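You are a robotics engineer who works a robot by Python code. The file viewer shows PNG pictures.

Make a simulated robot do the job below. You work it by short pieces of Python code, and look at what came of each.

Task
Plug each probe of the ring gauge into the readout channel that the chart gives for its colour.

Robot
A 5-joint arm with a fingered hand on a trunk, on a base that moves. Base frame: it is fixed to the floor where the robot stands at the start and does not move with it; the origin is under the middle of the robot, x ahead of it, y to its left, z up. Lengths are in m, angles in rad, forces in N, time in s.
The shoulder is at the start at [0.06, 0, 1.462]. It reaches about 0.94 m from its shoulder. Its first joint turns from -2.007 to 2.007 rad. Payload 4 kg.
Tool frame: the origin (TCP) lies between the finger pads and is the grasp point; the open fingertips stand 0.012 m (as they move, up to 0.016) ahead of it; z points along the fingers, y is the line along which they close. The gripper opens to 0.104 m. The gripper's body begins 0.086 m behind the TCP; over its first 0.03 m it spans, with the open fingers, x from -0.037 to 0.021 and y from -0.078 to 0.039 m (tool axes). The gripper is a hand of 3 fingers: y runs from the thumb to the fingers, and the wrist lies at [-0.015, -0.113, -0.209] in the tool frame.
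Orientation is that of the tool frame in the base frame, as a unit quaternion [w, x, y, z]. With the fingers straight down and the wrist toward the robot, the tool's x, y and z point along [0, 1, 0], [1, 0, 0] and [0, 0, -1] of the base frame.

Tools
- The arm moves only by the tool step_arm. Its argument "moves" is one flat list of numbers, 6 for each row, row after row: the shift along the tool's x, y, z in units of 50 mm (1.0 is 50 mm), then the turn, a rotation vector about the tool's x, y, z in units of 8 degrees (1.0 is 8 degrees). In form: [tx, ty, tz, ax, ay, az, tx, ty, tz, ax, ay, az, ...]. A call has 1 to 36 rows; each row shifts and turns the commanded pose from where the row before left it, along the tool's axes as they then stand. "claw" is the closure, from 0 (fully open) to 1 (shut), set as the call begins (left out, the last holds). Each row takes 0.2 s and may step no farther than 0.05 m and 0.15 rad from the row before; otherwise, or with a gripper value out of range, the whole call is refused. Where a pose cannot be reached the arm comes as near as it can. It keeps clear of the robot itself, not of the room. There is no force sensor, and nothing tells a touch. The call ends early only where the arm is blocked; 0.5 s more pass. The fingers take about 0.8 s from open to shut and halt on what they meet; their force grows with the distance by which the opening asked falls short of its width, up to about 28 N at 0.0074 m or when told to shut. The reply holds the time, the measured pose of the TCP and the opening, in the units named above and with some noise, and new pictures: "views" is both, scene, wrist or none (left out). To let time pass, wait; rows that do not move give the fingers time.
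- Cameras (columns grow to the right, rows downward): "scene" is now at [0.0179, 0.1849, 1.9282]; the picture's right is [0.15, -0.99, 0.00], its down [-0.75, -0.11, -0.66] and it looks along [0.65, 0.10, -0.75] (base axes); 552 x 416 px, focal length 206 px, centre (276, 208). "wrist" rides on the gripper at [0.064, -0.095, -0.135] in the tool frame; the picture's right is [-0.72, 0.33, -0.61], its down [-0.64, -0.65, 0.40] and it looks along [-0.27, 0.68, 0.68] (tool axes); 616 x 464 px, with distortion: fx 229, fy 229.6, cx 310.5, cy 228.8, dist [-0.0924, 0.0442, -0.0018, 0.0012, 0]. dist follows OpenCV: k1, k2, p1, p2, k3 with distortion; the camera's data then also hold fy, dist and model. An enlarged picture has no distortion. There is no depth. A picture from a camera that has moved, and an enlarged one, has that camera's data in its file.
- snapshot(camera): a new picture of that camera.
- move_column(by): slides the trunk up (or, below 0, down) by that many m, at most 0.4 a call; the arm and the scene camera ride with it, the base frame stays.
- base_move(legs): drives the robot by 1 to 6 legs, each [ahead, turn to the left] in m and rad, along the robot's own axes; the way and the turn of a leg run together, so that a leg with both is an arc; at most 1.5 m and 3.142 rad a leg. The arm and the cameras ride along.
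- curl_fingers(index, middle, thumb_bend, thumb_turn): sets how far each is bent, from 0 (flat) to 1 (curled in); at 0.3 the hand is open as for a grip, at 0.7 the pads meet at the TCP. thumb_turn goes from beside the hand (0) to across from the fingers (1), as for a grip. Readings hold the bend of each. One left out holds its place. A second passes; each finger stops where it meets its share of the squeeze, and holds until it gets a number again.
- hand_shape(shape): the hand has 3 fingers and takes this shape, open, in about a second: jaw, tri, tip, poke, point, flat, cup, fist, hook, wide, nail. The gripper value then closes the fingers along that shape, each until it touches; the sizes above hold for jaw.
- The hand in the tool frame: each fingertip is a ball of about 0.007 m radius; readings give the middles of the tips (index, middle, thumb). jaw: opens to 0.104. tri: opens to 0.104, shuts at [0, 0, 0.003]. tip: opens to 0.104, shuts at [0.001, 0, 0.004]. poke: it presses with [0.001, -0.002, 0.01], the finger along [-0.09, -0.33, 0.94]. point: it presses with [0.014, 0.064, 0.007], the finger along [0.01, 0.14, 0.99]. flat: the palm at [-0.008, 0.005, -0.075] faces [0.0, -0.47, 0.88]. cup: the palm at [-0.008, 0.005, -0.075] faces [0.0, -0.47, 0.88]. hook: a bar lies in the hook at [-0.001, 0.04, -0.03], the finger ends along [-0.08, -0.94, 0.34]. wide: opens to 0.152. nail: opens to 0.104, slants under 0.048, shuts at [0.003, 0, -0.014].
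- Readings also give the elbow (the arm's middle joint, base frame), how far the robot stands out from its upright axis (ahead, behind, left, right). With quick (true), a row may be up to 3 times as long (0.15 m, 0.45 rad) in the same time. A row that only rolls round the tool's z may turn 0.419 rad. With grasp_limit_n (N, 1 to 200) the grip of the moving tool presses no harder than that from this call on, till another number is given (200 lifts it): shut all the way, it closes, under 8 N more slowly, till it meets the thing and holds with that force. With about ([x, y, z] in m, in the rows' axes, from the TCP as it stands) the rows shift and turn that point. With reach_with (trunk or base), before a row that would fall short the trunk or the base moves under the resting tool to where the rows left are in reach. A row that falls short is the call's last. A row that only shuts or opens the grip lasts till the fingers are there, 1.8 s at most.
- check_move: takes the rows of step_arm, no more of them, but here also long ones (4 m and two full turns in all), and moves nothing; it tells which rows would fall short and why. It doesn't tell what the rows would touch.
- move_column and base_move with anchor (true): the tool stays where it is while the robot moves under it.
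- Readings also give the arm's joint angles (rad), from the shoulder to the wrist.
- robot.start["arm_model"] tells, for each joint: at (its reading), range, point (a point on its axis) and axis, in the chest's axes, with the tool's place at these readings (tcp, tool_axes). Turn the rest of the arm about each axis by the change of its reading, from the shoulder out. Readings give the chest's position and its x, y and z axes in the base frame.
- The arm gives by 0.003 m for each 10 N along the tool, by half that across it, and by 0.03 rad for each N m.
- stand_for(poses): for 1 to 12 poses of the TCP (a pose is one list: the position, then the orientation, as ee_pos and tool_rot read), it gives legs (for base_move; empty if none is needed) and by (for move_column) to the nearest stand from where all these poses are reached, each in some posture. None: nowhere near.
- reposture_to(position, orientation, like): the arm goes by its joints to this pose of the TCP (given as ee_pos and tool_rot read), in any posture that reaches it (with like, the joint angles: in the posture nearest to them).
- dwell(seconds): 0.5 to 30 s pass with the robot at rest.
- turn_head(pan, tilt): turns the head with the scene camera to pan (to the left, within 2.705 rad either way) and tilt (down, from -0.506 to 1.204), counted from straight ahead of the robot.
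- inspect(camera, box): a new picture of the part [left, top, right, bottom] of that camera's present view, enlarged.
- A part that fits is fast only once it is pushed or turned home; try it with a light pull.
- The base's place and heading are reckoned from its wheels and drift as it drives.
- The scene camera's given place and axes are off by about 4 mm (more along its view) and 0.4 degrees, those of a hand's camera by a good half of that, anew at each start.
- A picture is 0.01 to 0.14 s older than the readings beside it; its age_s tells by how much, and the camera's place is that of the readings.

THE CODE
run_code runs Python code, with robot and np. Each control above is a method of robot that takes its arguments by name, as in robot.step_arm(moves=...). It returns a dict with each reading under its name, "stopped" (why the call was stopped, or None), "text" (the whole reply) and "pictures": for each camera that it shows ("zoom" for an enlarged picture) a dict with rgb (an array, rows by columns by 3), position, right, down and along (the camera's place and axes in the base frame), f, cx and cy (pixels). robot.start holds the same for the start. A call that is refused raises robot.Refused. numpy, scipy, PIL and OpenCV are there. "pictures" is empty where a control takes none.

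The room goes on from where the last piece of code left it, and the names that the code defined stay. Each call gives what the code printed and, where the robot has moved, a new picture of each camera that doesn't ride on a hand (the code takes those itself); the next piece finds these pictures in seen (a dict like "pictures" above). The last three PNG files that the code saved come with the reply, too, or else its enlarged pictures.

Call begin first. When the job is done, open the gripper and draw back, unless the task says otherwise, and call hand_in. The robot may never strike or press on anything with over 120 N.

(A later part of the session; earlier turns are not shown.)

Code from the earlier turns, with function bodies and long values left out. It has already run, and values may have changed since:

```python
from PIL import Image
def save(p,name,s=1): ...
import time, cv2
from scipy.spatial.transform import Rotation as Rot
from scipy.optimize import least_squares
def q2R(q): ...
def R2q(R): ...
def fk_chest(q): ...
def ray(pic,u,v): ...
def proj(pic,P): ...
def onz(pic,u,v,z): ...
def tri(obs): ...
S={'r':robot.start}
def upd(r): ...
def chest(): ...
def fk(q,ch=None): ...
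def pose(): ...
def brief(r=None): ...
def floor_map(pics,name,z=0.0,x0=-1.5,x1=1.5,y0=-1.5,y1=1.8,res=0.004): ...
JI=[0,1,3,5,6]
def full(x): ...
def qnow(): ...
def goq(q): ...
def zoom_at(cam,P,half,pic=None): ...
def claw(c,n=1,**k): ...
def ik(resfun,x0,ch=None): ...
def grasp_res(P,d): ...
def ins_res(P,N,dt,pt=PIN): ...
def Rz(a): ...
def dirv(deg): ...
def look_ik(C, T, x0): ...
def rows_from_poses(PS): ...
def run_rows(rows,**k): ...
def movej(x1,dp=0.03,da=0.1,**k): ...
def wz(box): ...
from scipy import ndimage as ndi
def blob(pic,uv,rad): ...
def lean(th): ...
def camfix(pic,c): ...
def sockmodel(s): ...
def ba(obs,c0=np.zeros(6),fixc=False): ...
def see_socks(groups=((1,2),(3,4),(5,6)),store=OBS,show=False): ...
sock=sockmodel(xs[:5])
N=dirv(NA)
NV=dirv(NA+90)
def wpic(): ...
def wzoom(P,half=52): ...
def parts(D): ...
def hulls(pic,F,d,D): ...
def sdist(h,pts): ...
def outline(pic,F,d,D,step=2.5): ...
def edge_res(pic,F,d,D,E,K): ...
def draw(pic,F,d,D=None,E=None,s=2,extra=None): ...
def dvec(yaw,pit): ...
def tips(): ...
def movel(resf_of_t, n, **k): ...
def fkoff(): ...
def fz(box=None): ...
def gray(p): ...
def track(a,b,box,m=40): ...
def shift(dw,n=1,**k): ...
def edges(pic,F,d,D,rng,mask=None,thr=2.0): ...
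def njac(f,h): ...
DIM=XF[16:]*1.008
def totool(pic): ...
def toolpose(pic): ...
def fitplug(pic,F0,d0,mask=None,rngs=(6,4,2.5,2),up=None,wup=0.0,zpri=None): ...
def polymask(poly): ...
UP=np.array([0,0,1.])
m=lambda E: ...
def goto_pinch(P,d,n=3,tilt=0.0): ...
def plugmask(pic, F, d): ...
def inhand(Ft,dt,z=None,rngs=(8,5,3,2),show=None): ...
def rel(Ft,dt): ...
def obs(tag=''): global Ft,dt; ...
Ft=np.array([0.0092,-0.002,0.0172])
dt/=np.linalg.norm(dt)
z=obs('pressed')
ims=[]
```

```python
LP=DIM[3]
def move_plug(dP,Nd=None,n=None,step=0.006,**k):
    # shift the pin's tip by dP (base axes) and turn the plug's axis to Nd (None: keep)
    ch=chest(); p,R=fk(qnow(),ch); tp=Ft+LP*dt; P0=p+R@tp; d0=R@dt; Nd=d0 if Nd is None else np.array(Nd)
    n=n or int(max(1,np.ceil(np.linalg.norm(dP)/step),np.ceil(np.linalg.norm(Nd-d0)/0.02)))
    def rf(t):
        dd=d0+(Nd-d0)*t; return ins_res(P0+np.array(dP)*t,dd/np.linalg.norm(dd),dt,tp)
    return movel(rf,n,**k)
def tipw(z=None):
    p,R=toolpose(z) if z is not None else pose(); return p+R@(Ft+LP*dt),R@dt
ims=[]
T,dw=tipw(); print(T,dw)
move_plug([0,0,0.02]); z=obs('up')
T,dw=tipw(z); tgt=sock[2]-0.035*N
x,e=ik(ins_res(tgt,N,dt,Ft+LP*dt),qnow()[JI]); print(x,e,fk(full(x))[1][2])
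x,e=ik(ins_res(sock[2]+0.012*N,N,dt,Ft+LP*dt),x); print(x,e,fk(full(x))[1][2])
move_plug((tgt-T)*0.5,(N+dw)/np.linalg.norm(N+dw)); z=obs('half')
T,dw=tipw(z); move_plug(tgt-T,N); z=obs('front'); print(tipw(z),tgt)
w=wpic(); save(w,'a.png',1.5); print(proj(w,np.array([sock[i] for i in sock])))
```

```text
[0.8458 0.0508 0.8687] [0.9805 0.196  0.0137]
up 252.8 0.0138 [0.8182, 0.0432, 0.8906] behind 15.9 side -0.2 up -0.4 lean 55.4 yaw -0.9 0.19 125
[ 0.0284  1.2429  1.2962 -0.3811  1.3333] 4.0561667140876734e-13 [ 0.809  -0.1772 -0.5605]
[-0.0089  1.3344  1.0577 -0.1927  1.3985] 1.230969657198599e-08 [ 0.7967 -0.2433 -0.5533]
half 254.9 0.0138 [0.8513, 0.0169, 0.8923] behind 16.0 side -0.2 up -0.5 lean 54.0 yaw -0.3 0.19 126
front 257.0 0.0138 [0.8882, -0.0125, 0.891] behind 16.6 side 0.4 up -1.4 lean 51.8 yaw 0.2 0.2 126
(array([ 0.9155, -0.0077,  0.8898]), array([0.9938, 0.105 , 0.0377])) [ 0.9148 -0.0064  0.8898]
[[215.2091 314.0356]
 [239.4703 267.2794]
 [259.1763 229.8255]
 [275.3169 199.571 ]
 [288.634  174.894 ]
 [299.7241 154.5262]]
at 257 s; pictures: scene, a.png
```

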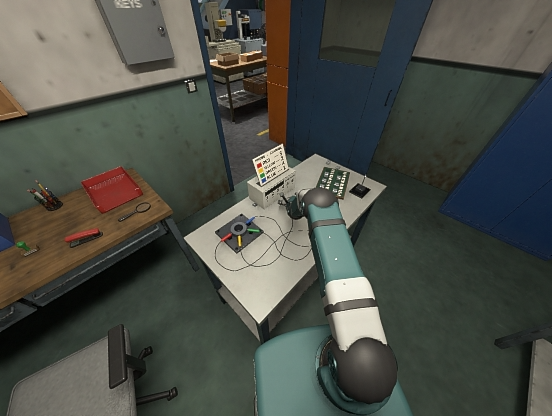

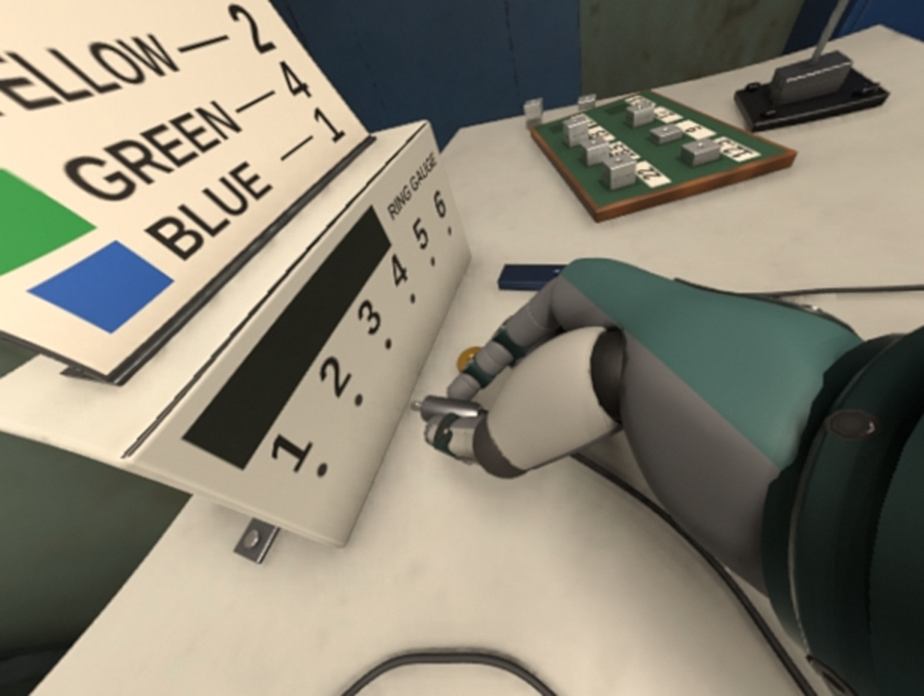

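```python
SP=0.042
def sockpic(ids):
    w=wpic(); uv=proj(w,np.array([sock[i] for i in ids])); c=(uv.min(0)+uv.max(0))/2; hh=max(np.ptp(uv[:,1])/2+14,(np.ptp(uv[:,0])/2+14)*0.753,39); hw=hh/0.753
    c[0]+=min(20,hw-np.ptp(uv[:,0])/2-14)
    return fz([int(round(v)) for v in (c[0]-hw,c[1]-hh,c[0]+hw,c[1]+hh)])
def locate(ids,z=None):
    z=z or sockpic(ids); ob={}
    for i in ids:
        pv=proj(z,sock[i])[0]; rad=0.0030*z['f']/((sock[i]-z['position'])@z['along']); b=blob(z,pv,rad)
        if b is not None: ob[i]=np.array(b)
    skm={i:sock[1]-NV*SP*(i-1) for i in range(1,7)}
    def adj(y):
        o=dict(z); Q=Rot.from_rotvec(y[3:]).as_matrix(); o['position']=z['position']+y[:3]
        for k in ('right','down','along'): o[k]=Q@z[k]
        return o
    f=lambda y: np.r_[np.concatenate([(proj(adj(y),skm[i])[0]-ob[i])/0.15 for i in ob]),y[3:]/0.003,y[:3]/0.01]
    s=least_squares(f,np.zeros(6),x_scale=1e-3)
    return adj(s.x),s.x,list(ob),float(np.abs(s.fun[:-6]).max()*0.15),skm
def measure(chn,ids,save_as=None,verbose=True):
    global Ft,dt
    z=obs('  plug') if verbose else inhand(Ft,dt)[4]
    za,y,found,er,skm=locate(ids)
    p,R=toolpose(za); T=p+R@(Ft+LP*dt); dw=R@dt; e=T-skm[chn]
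    print('  found',found,'res %.2f'%er,'adj',(y*1e3).round(1),'| tip-socket mm: along %.2f left %.2f up %.2f | yaw %.1f pitch %.1f'%(e@N*1e3,e@NV*1e3,e[2]*1e3,np.degrees(np.arcsin(dw@NV)),np.degrees(np.arcsin(dw[2]))))
    if save_as:
        zz=fz([232,228,336,306]); zt=totool(zz); sk_t=R.T@(skm[chn]-p); Nt=R.T@N; tp=Ft+LP*dt
        hit=tp+dt*((sk_t-tp)@Nt)/(dt@Nt)
        Image.fromarray(draw(zt,Ft,dt,extra=[sk_t,hit])).save(save_as)
    return e,dw
e,dw=measure(2,[1,2,3,4,5,6],'a.png')
e,dw=measure(2,[1,2,3,4,5,6])
e,dw=measure(2,[1,2,3,4])
```

```text
plug 257.0 0.0138 [0.8882, -0.0125, 0.891] behind 16.8 side 0.6 up -1.6 lean 51.8 yaw 0.2 0.19 122
  found [1, 2, 3, 4, 5, 6] res 0.13 adj [-1.  -0.2  0.1  1.4  0.2  2.4] | tip-socket mm: along -35.11 left -1.37 up -0.05 | yaw -0.6 pitch 2.1
  plug 257.0 0.0138 [0.8882, -0.0125, 0.891] behind 16.7 side 0.5 up -1.5 lean 51.8 yaw 0.2 0.19 122
  found [1, 2, 3, 4, 5, 6] res 0.14 adj [-1.  -0.1  0.1  1.3  0.2  2.4] | tip-socket mm: along -35.23 left -1.28 up 0.14 | yaw -0.6 pitch 2.1
  plug 257.0 0.0138 [0.8882, -0.0125, 0.891] behind 16.7 side 0.5 up -1.5 lean 51.8 yaw 0.2 0.19 122
  found [1, 2, 3, 4] res 0.09 adj [-1.  -0.2  0.2  1.6  0.2  2.6] | tip-socket mm: along -35.19 left -1.34 up 0.11 | yaw -0.6 pitch 2.1
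at 257 s; pictures: a.png
```

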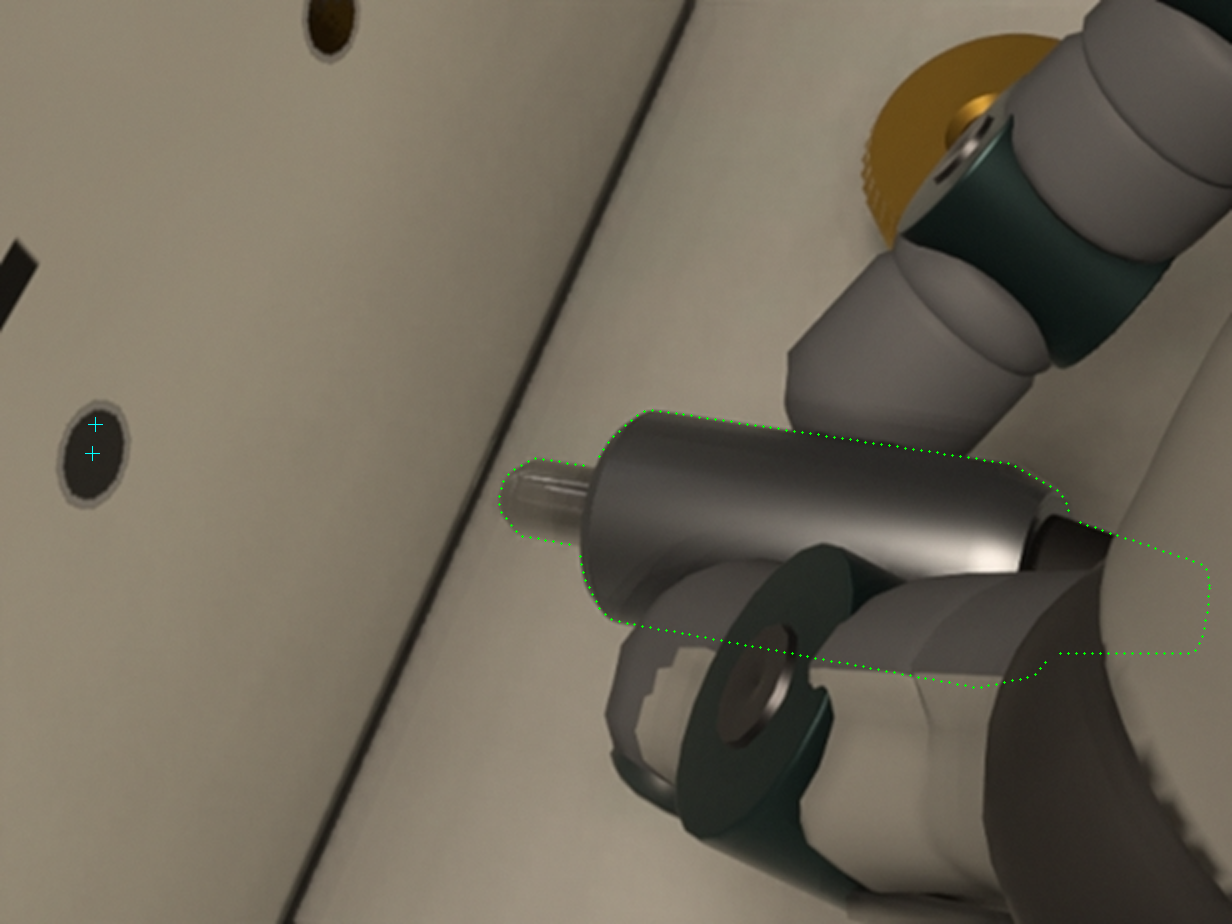

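```python
za,y,found,er,skm=locate([1,2,3,4,5,6]); p,R=toolpose(za)
zz=fz([232,228,336,306]); zt=totool(zz)
for uv in [(690,2),(560,295),(430,597),(287,920)]:
    o,dd=ray(zt,uv[0]/2,uv[1]/2); o=p+R@o; dd=R@dd; P=o+dd*((skm[2]-o)@N)/(dd@N); print('foot',(P-skm[2])[2])
o,dd=ray(zt,95/2,408/2); o2,d2=ray(zt,88/2,501/2); 
Ps=[(p+R@o_)+(R@d_)*((skm[2]-(p+R@o_))@N)/((R@d_)@N) for o_,d_ in ((o,dd),(o2,d2))]; print('hole dia',np.linalg.norm(Ps[0]-Ps[1]))
SIDE=[None]
MID=np.array([0.0005,-0.0007,0.0033])
def fitplug(pic,F0,d0,mask=None,rngs=(6,4,2.5,2),up=None,wup=0.0,zpri=None,side=None):
    a=np.cross(d0,[0.01,0.02,1]); a/=np.linalg.norm(a); b=np.cross(d0,a)
    dv=lambda y:(d0+y[3]*a+y[4]*b)/np.linalg.norm(d0+y[3]*a+y[4]*b)
    y=np.r_[F0,0,0]; h=np.r_[[2e-5]*3,5e-4,5e-4]
    for rng in rngs:
        E,K=edges(pic,y[:3],dv(y),DIM,rng,mask)
        def f(y):
            r=edge_res(pic,y[:3],dv(y),DIM,E,K); r=np.sign(r)*np.sqrt(2*0.25*np.log1p(r*r/0.25)*(1+rng/4))
            ex=[]
            if up is not None: ex.append(wup*(dv(y)@up))
            if zpri is not None: ex.append((y[2]-zpri[0])*zpri[1])
            if side is not None:
                d_=dv(y); o=y[:3]+((MID-y[:3])@d_)*d_-MID; ex.append((o[1]-side)*2e4)
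            return np.r_[r,ex]
        s=least_squares(f,y,jac=njac(f,h),x_scale=h*50,max_nfev=30); y=s.x
    r=edge_res(pic,y[:3],dv(y),DIM,E,K)
    return y[:3],dv(y),E,float(np.median(np.abs(r)))
def inhand(Ft,dt,z=None,rngs=(8,5,3,2),show=None):
    z=z or fz(); zt=totool(z)
    Ft,dt,E,er=fitplug(zt,Ft,dt,plugmask(zt,Ft,dt),rngs=rngs,side=SIDE[0])
    if show: Image.fromarray(draw(zt,Ft,dt,E=E)).save(show)
    return Ft,dt,er,len(E),z
SIDE[0]=0.0002
e,dw=measure(2,[1,2,3,4,5,6])
move_plug(-0.012*N-e,N); upd(robot.dwell(seconds=0.5))
e,dw=measure(2,[1,2,3,4,5,6],'a.png')
```

```text
foot -0.04735389701846393
foot -0.047194248771597724
foot -0.047628261445255116
foot -0.047498207869070885
hole dia 0.006796977752588895
  plug 257.0 0.0138 [0.8882, -0.0125, 0.891] behind 16.4 side 0.2 up -1.1 lean 51.8 yaw 0.2 0.19 125
  found [1, 2, 3, 4, 5, 6] res 0.11 adj [-1.  -0.3  0.2  1.8  0.2  2.7] | tip-socket mm: along -35.51 left -1.10 up 0.52 | yaw -0.6 pitch 2.1
  plug 258.8 0.0138 [0.911, -0.0077, 0.8924] behind 16.5 side 0.2 up -1.2 lean 50.0 yaw 0.4 0.2 129
  found [1, 2, 3, 4, 5] res 0.12 adj [-0.8 -0.8  1.1 -1.2 -0.1 -0.6] | tip-socket mm: along -11.79 left -0.05 up 1.25 | yaw -0.4 pitch 1.9
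at 259 s; pictures: scene, a.png
```

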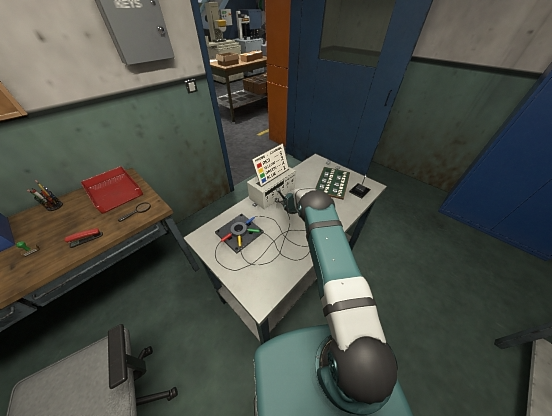

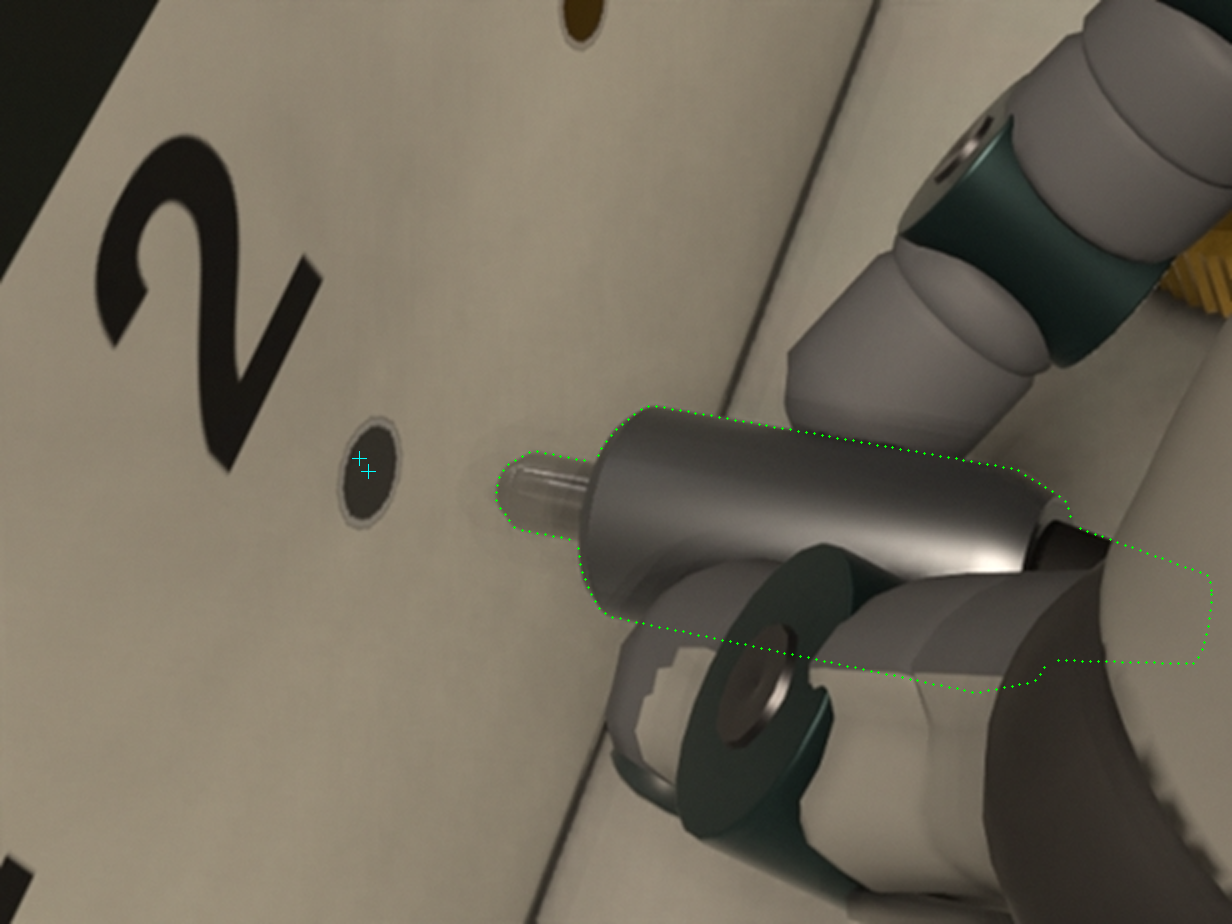

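```python
move_plug(-0.004*N-e,N); upd(robot.dwell(seconds=0.5))
e,dw=measure(2,[1,2,3,4,5,6],'a.png')
move_plug(-0.0005*N-e,N); upd(robot.dwell(seconds=0.5))
e,dw=measure(2,[1,2,3,4,5,6],'b.png')
```

```text
plug 260.2 0.0138 [0.9208, -0.0078, 0.8921] behind 16.5 side 0.2 up -1.3 lean 48.5 yaw 0.3 0.21 123
  found [1, 2, 3, 4, 5] res 0.15 adj [-0.8 -1.   0.2 -0.3 -0.   1.2] | tip-socket mm: along -4.05 left -0.49 up 0.29 | yaw -0.2 pitch 1.2
  plug 261.6 0.0137 [0.9223, -0.0075, 0.8911] behind 16.1 side 0.2 up -1.6 lean 40.6 yaw -4.0 0.22 117
  found [1, 2, 3, 4] res 0.52 adj [-1.3 -2.3  1.9  6.1  0.7  3.8] | tip-socket mm: along -1.06 left 1.24 up 3.59 | yaw 2.4 pitch 8.8
at 262 s; pictures: scene, a.png, b.png
```

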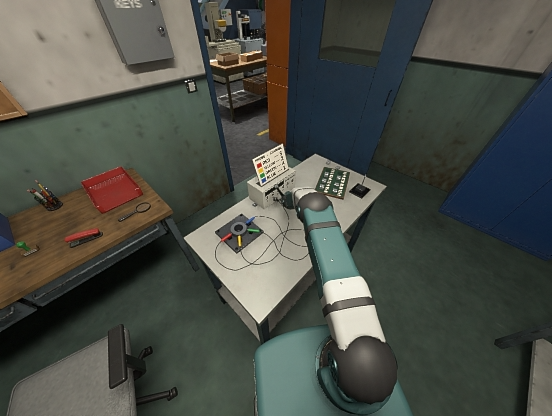

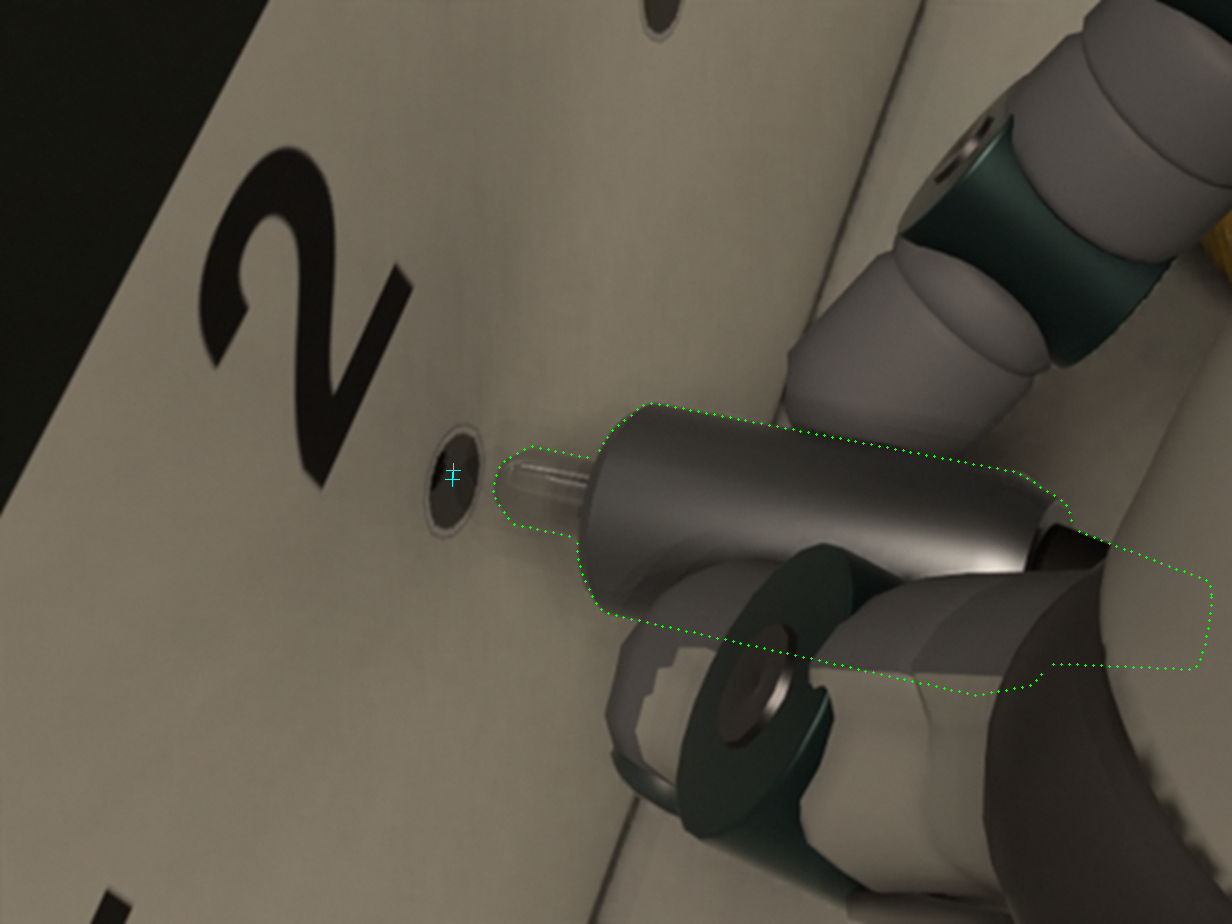

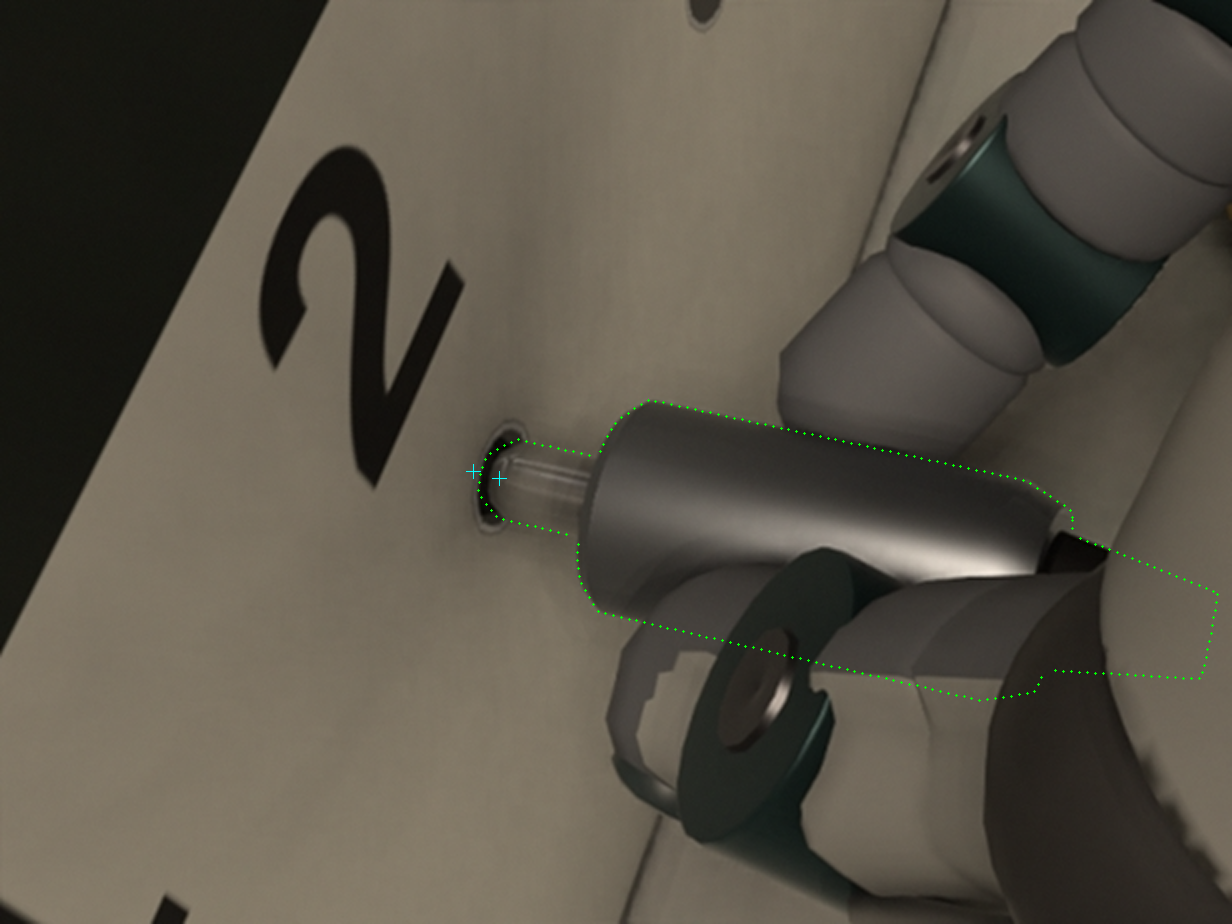

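```python
def crop(z,box,s=4): return cv2.resize(z['rgb'][box[1]:box[3],box[0]:box[2]],None,fx=s,fy=s,interpolation=cv2.INTER_CUBIC)
def bright(im,g=1.5): return np.clip(im.astype(float)*g,0,255).astype(np.uint8)
NOTIP=[False]
def plugmask(pic,F,d):
    def m(E):
        a=proj(pic,np.array([F,F-0.03*d])); ax=a[1]-a[0]; L=np.linalg.norm(ax); ax/=L; nn=np.array([-ax[1],ax[0]])
        s=(E-a[0])@ax/L*0.03; t=(E-a[0])@nn
        ok=((s<0.002))|((t<0)&(s<0.010))|((t<0)&(s>0.026)&(s<0.036))
        if NOTIP[0]: ok&=(s>-0.0055)
        return ok
    return m
NOTIP[0]=True
Ft=np.array([0.0113,-0.0004,0.0148]); dt=np.array([np.cos(np.radians(47)),0,np.sin(np.radians(47))])
e,dw=measure(2,[1,3,4,5,6],'a.png')
zz=fz([232,228,336,306]); Image.fromarray(bright(crop(zz,[200,180,400,330],6))).save('b.png')
```

```text
plug 261.6 0.0137 [0.9223, -0.0075, 0.8911] behind 16.2 side 0.2 up -1.6 lean 42.2 yaw -2.9 0.2 100
  found [1, 3, 4] res 0.02 adj [-1.  -0.9  1.  -0.6 -0.1  0.2] | tip-socket mm: along -0.63 left 0.96 up 2.34 | yaw 1.6 pitch 7.0
at 262 s; pictures: a.png, b.png
```

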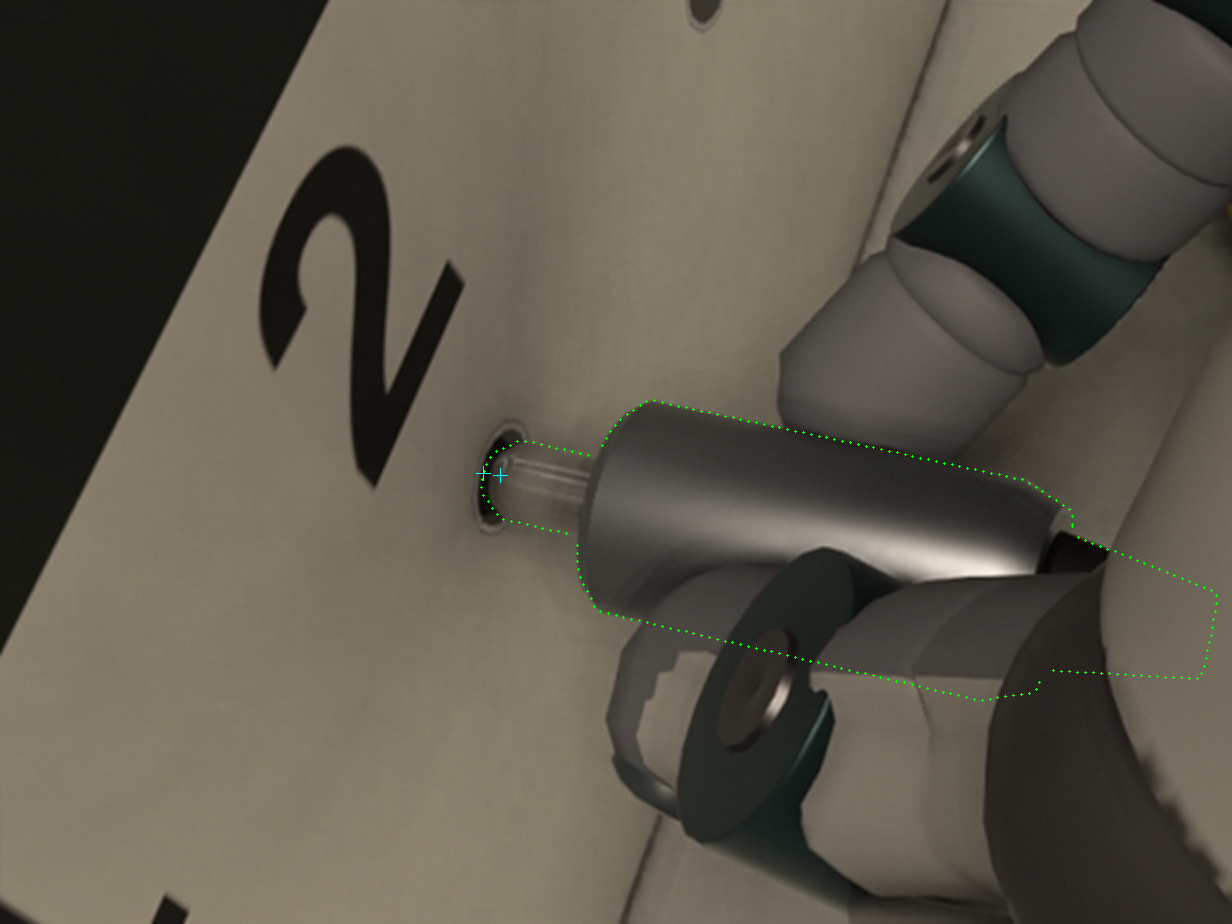

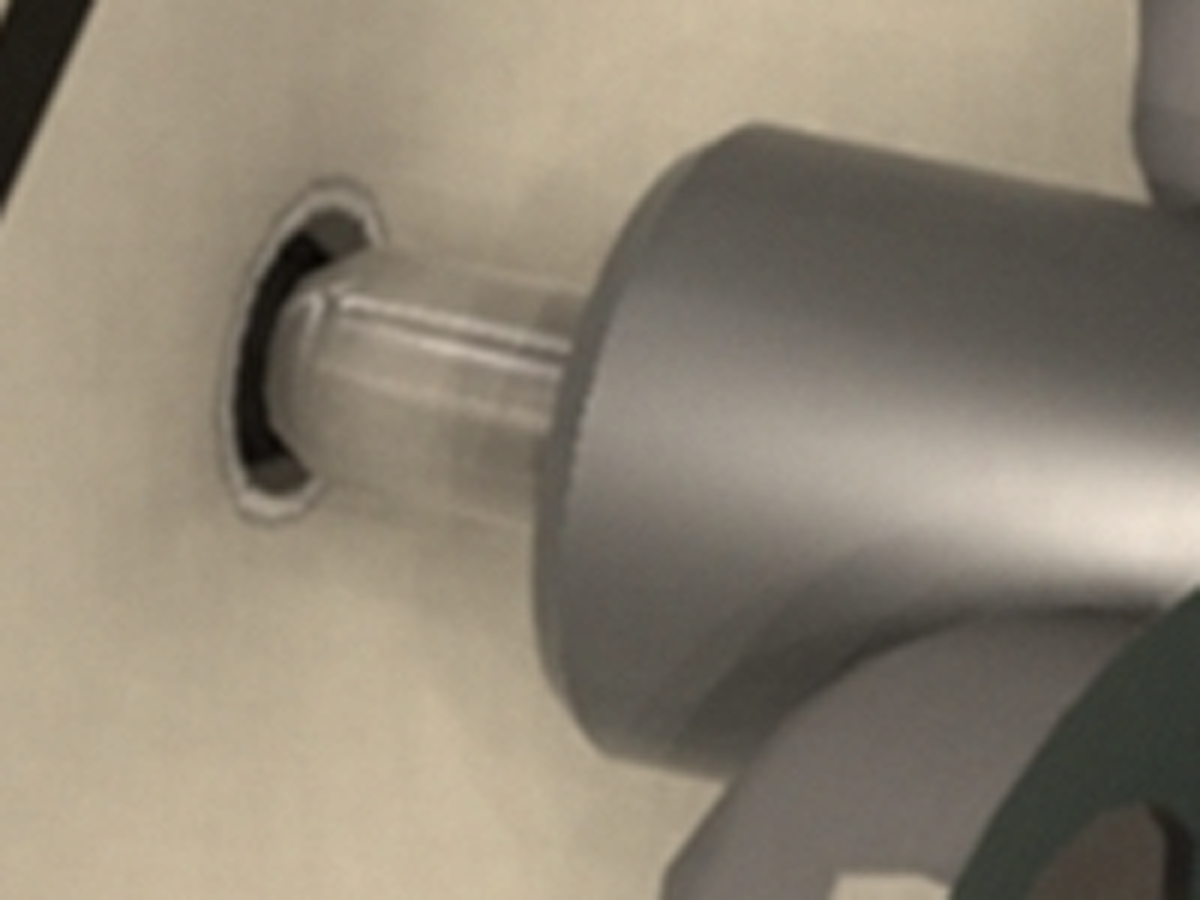

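```python
def look(name=None):
    zz=fz([232,228,336,306]); im=bright(crop(zz,[190,150,560,370],3),1.4)
    if name: Image.fromarray(im).save(name)
    return im
def push(dP,n=2):
    r=move_plug(dP,None,n=n); upd(robot.dwell(seconds=0.5)); print(S['r']['ee_pos'],S['r']['gripper_width']); return r
i0=look()
push(0.0025*N); i1=look()
Image.fromarray(np.vstack([i0,i1])).save('a.png')
```

```text
[0.9258, -0.0071, 0.8925] 0.0137
at 263 s; pictures: scene, a.png
```

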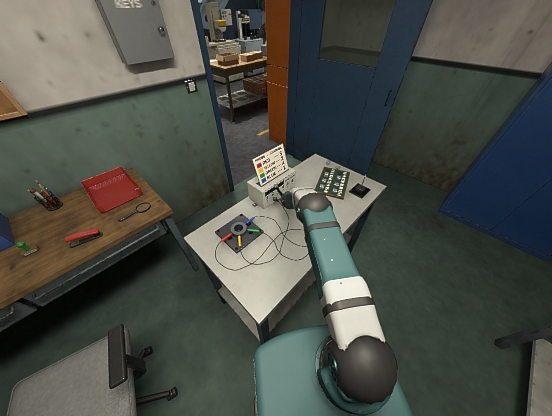

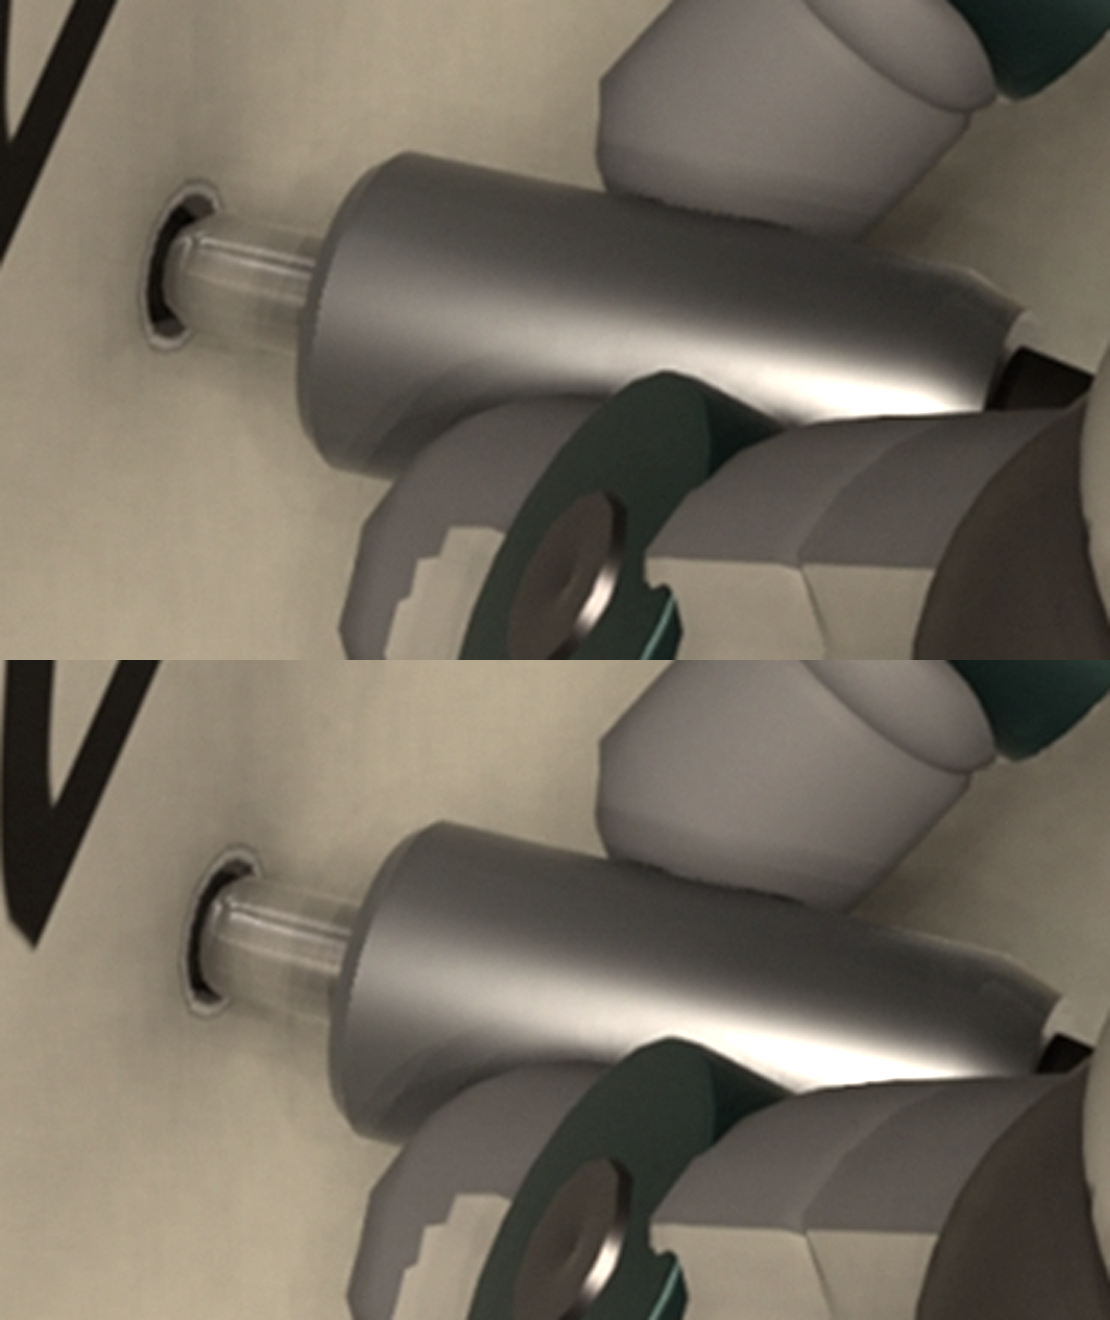

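```python
NOTIP[0]=False
push(-0.003*N); i0=look()
push(-0.005*N); i1=look()
Image.fromarray(np.vstack([i0,i1])).save('b.png')
Ft=np.array([0.0103,-0.0004,0.0132]); dt=np.array([np.cos(np.radians(45)),0,np.sin(np.radians(45))])
e,dw=measure(2,[1,2,3,4,5,6],'a.png')
SIDE[0]=None; F_,d_,er,n,_=inhand(Ft,dt); print(rel(F_,d_),er,n); SIDE[0]=0.0002
```

```text
[0.9228, -0.0052, 0.8909] 0.0139
[0.9179, -0.0054, 0.8916] 0.0137
  plug 266.2 0.0137 [0.9179, -0.0054, 0.8916] behind 14.7 side 0.2 up -2.0 lean 41.0 yaw -1.1 0.2 124
  found [1, 2, 3, 4, 5] res 0.18 adj [-0.7 -0.4  0.7  0.5  0.1  1.2] | tip-socket mm: along -6.37 left 1.41 up 2.35 | yaw -0.4 pitch 7.9
behind 14.8 side 0.3 up -2.1 lean 40.9 yaw -1.2 0.20130221886428679 123
at 266 s; pictures: scene, b.png, a.png
```

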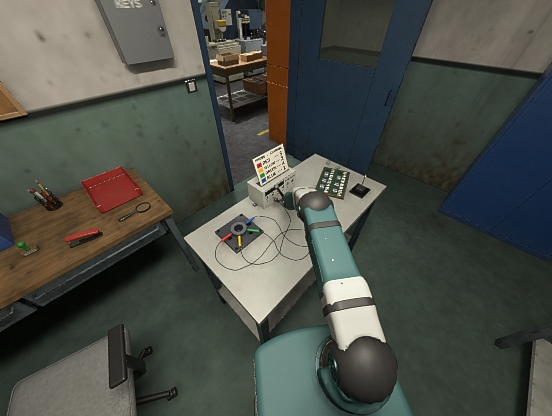

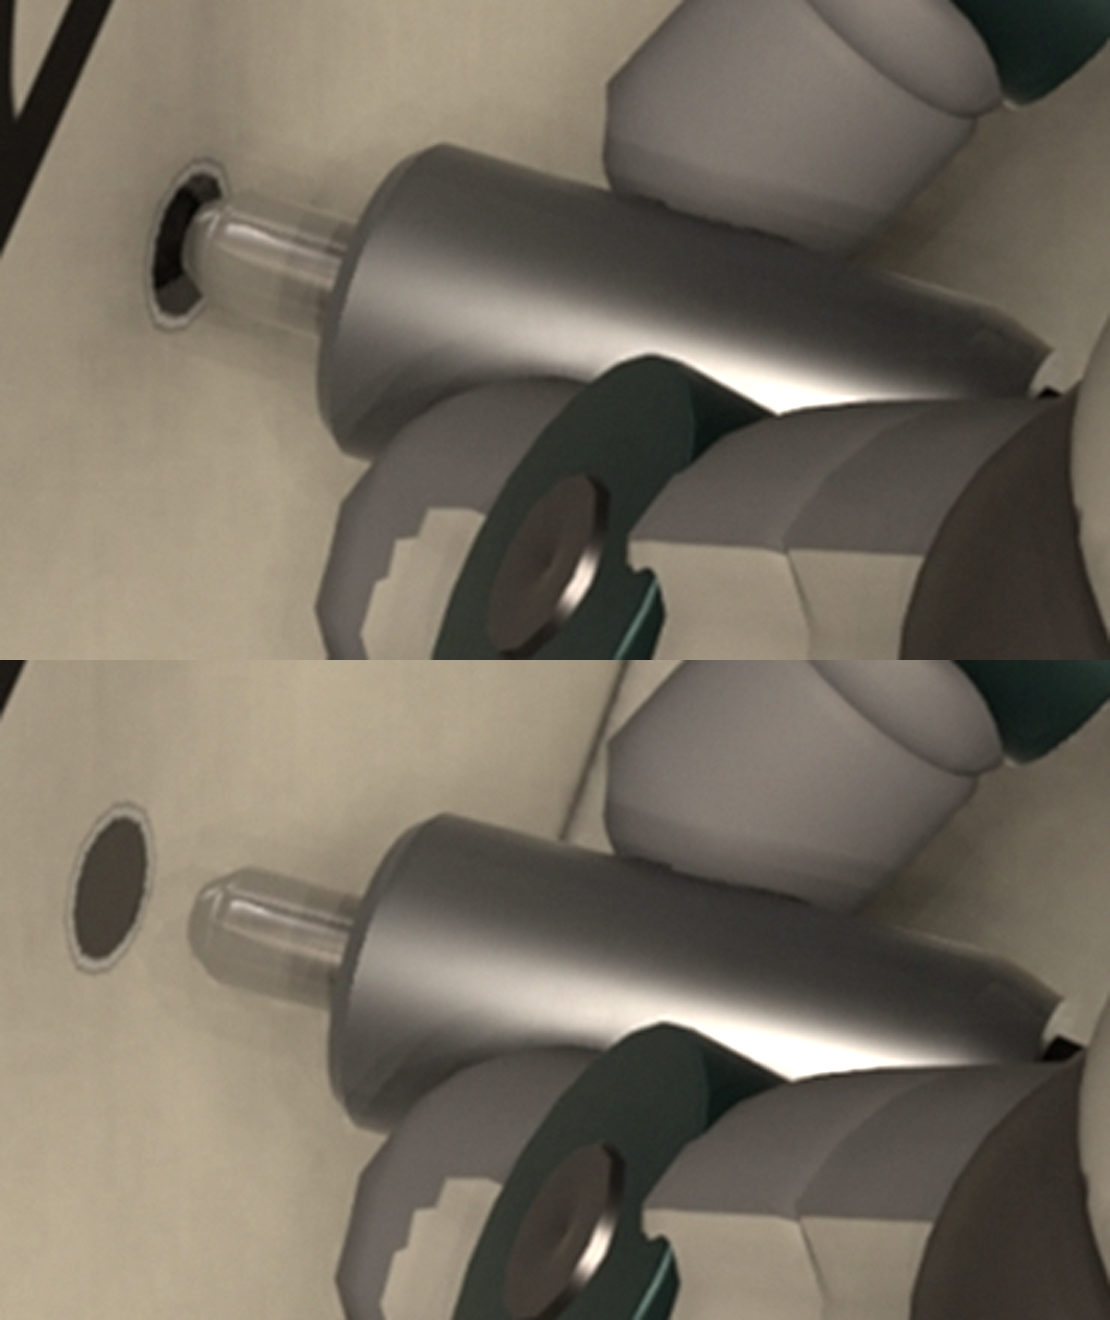

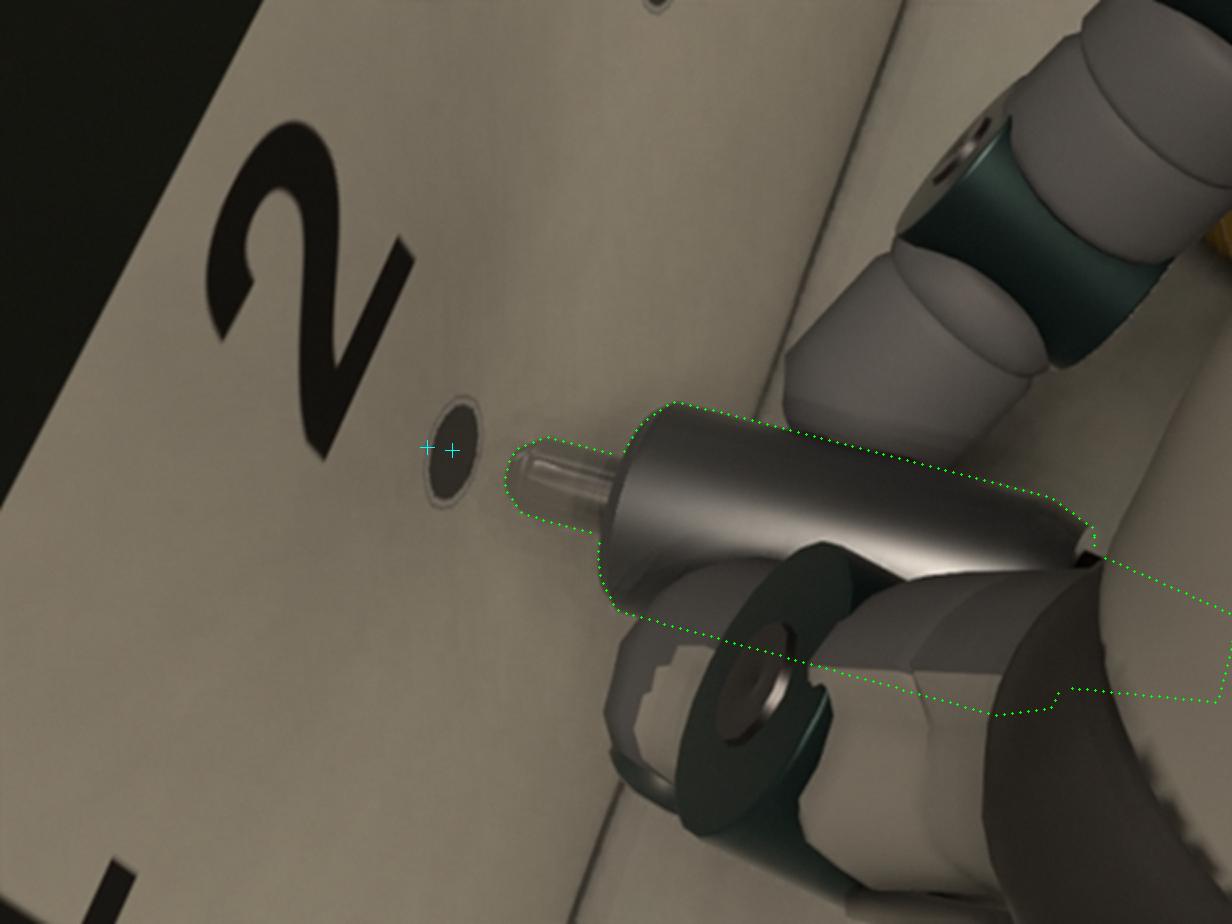

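```python
ims=[]
move_plug(-0.03*N+[0,0,-0.004],None); obs('back')
d=dirv(15); G=np.array([0.835,0.030,0.848])
goto_pinch(G+[0,0,0.018],d,14); z=obs('over')
goto_pinch(G+[0,0,0.006],d,4); z=obs('low')
shift([0,0,-0.004],3); z=obs('down')
Image.fromarray(np.hstack(ims)).save('b.png'); save(wpic(),'a.png',1.5)
```

```text
back 268.5 0.0137 [0.8882, -0.0113, 0.8881] behind 14.7 side 0.2 up -2.0 lean 40.9 yaw -1.5 0.2 126
over 271.6 0.0137 [0.8335, 0.0302, 0.8686] behind 14.6 side 0.2 up -2.0 lean 40.5 yaw -2.1 0.05 129
low 272.6 0.0137 [0.8329, 0.0301, 0.8557] behind 14.6 side 0.2 up -2.0 lean 41.4 yaw -2.1 0.19 128
down 273.5 0.0137 [0.8328, 0.0311, 0.8512] behind 14.6 side 0.2 up -2.0 lean 42.2 yaw -2.2 0.21 124
at 274 s; pictures: scene, b.png, a.png
```

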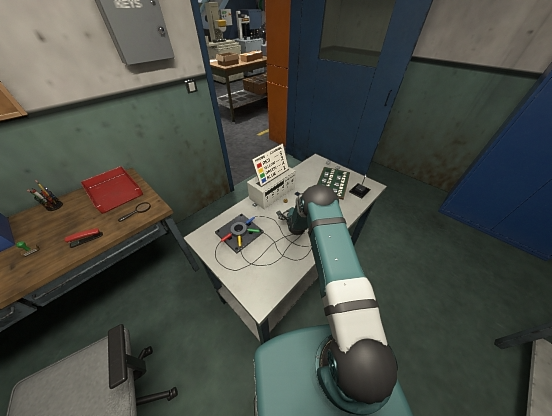

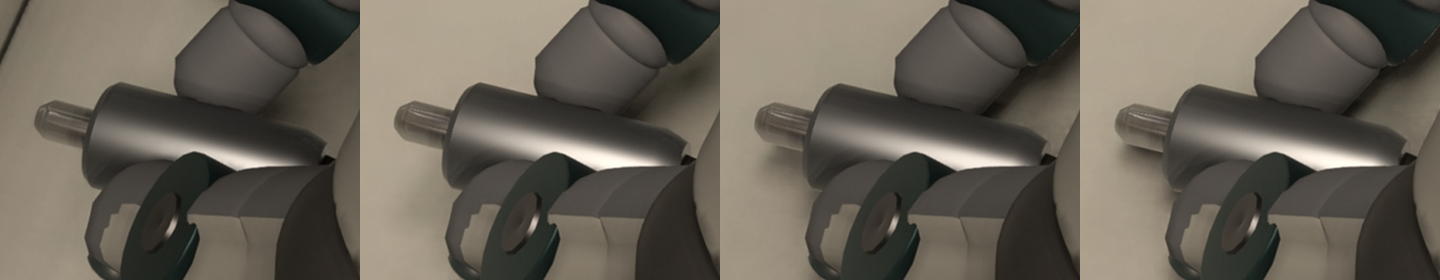

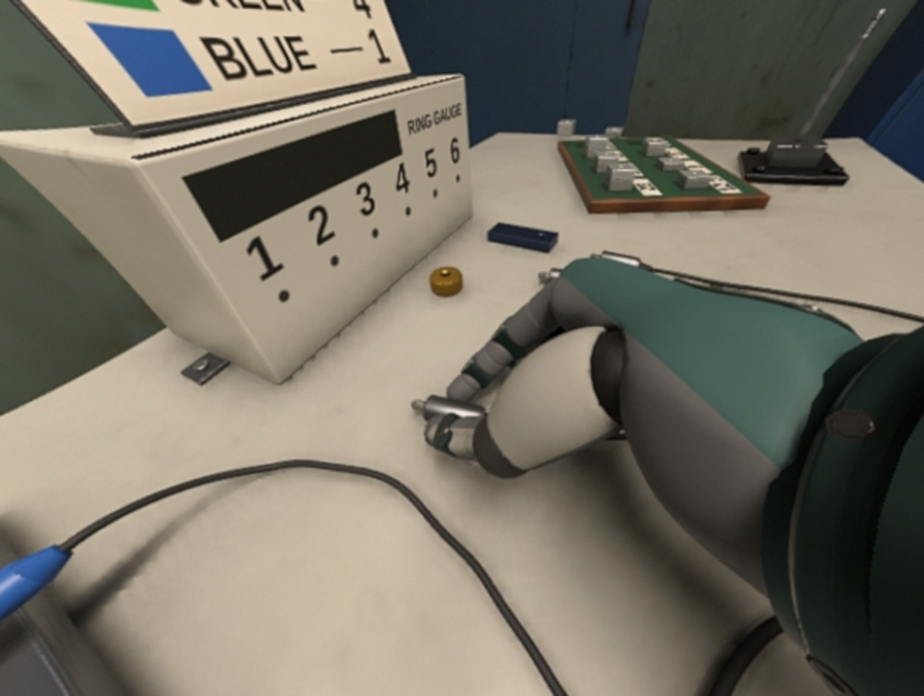

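```python
def coarse(zt,F0,d0,span=36,angs=np.radians(np.arange(-10,10.1,2))):
    g=ndi.gaussian_filter(zt['rgb'].astype(float).mean(2),1.3); gy,gx=np.gradient(g)
    P,Nn,K=outline(zt,F0,d0,DIM,3.0); ok=plugmask(zt,F0,d0)(P); P=P[ok]; Nn=Nn[ok]; c=proj(zt,F0)[0]; best=(-1,)
    sh=np.arange(-span,span+1,1.5); SX,SY=np.meshgrid(sh,sh)
    for a in angs:
        Q=np.array([[np.cos(a),-np.sin(a)],[np.sin(a),np.cos(a)]]); Pa=(P-c)@Q.T+c; Na=Nn@Q.T
        X=np.clip(np.rint(Pa[None,:,0]+SX.ravel()[:,None]).astype(int),0,g.shape[1]-1); Y=np.clip(np.rint(Pa[None,:,1]+SY.ravel()[:,None]).astype(int),0,g.shape[0]-1)
        sc=np.clip(gx[Y,X]*Na[:,0]+gy[Y,X]*Na[:,1],-1,7).mean(1); j=sc.argmax()
        if sc[j]>best[0]: best=(sc[j],SX.ravel()[j],SY.ravel()[j],Q)
    _,sx,sy,Q=best; out=[]
    for P3 in (F0,F0-0.03*d0):
        uv=(proj(zt,P3)[0]-c)@Q.T+c+[sx,sy]; o,dd=ray(zt,*uv); out.append(o+dd*np.linalg.norm(P3-o))
    d1=out[0]-out[1]; return out[0],d1/np.linalg.norm(d1)
def obs(tag='',search=False,table=False):
    global Ft,dt
    z=fz(); zt=totool(z); p,R=toolpose(z)
    if table: dt=dt-(R.T@UP)*(dt@(R.T@UP)); dt/=np.linalg.norm(dt)
    if search or table: Ft,dt=coarse(zt,Ft,dt)
    Ft,dt,E,er=fitplug(zt,Ft,dt,plugmask(zt,Ft,dt),rngs=(6,4,3,2),side=None if table else SIDE[0],up=R.T@UP if table else None,wup=200)
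    print(tag,S['r']['time_s'],S['r']['gripper_width'],S['r']['ee_pos'],rel(Ft,dt),round(er,2),len(E)); ims.append(draw(zt,Ft,dt,s=1)[120:400,140:500]); return z
def sheet(name='b.png',cols=4):
    L=list(ims)
    while len(L)%cols: L.append(np.zeros_like(L[0]))
    Image.fromarray(np.vstack([np.hstack(L[i:i+cols]) for i in range(0,len(L),cols)])).save(name)
ims=[]
claw(0.78,3); upd(robot.dwell(seconds=0.5)); z=obs('released',table=True)
p,R=toolpose(z); Fw=p+R@Ft; dw=R@dt; print(Fw,dw,np.degrees(np.arctan2(dw[1],dw[0]))); sheet()
```

```text
released 275.7 0.0237 [0.8328, 0.031, 0.8515] behind 14.8 side -2.1 up -1.7 lean 44.9 yaw -3.8 0.19 133
[0.8477 0.0384 0.8477] [0.9462 0.3235 0.0027] 18.876131185046983
at 276 s; pictures: scene, b.png
```

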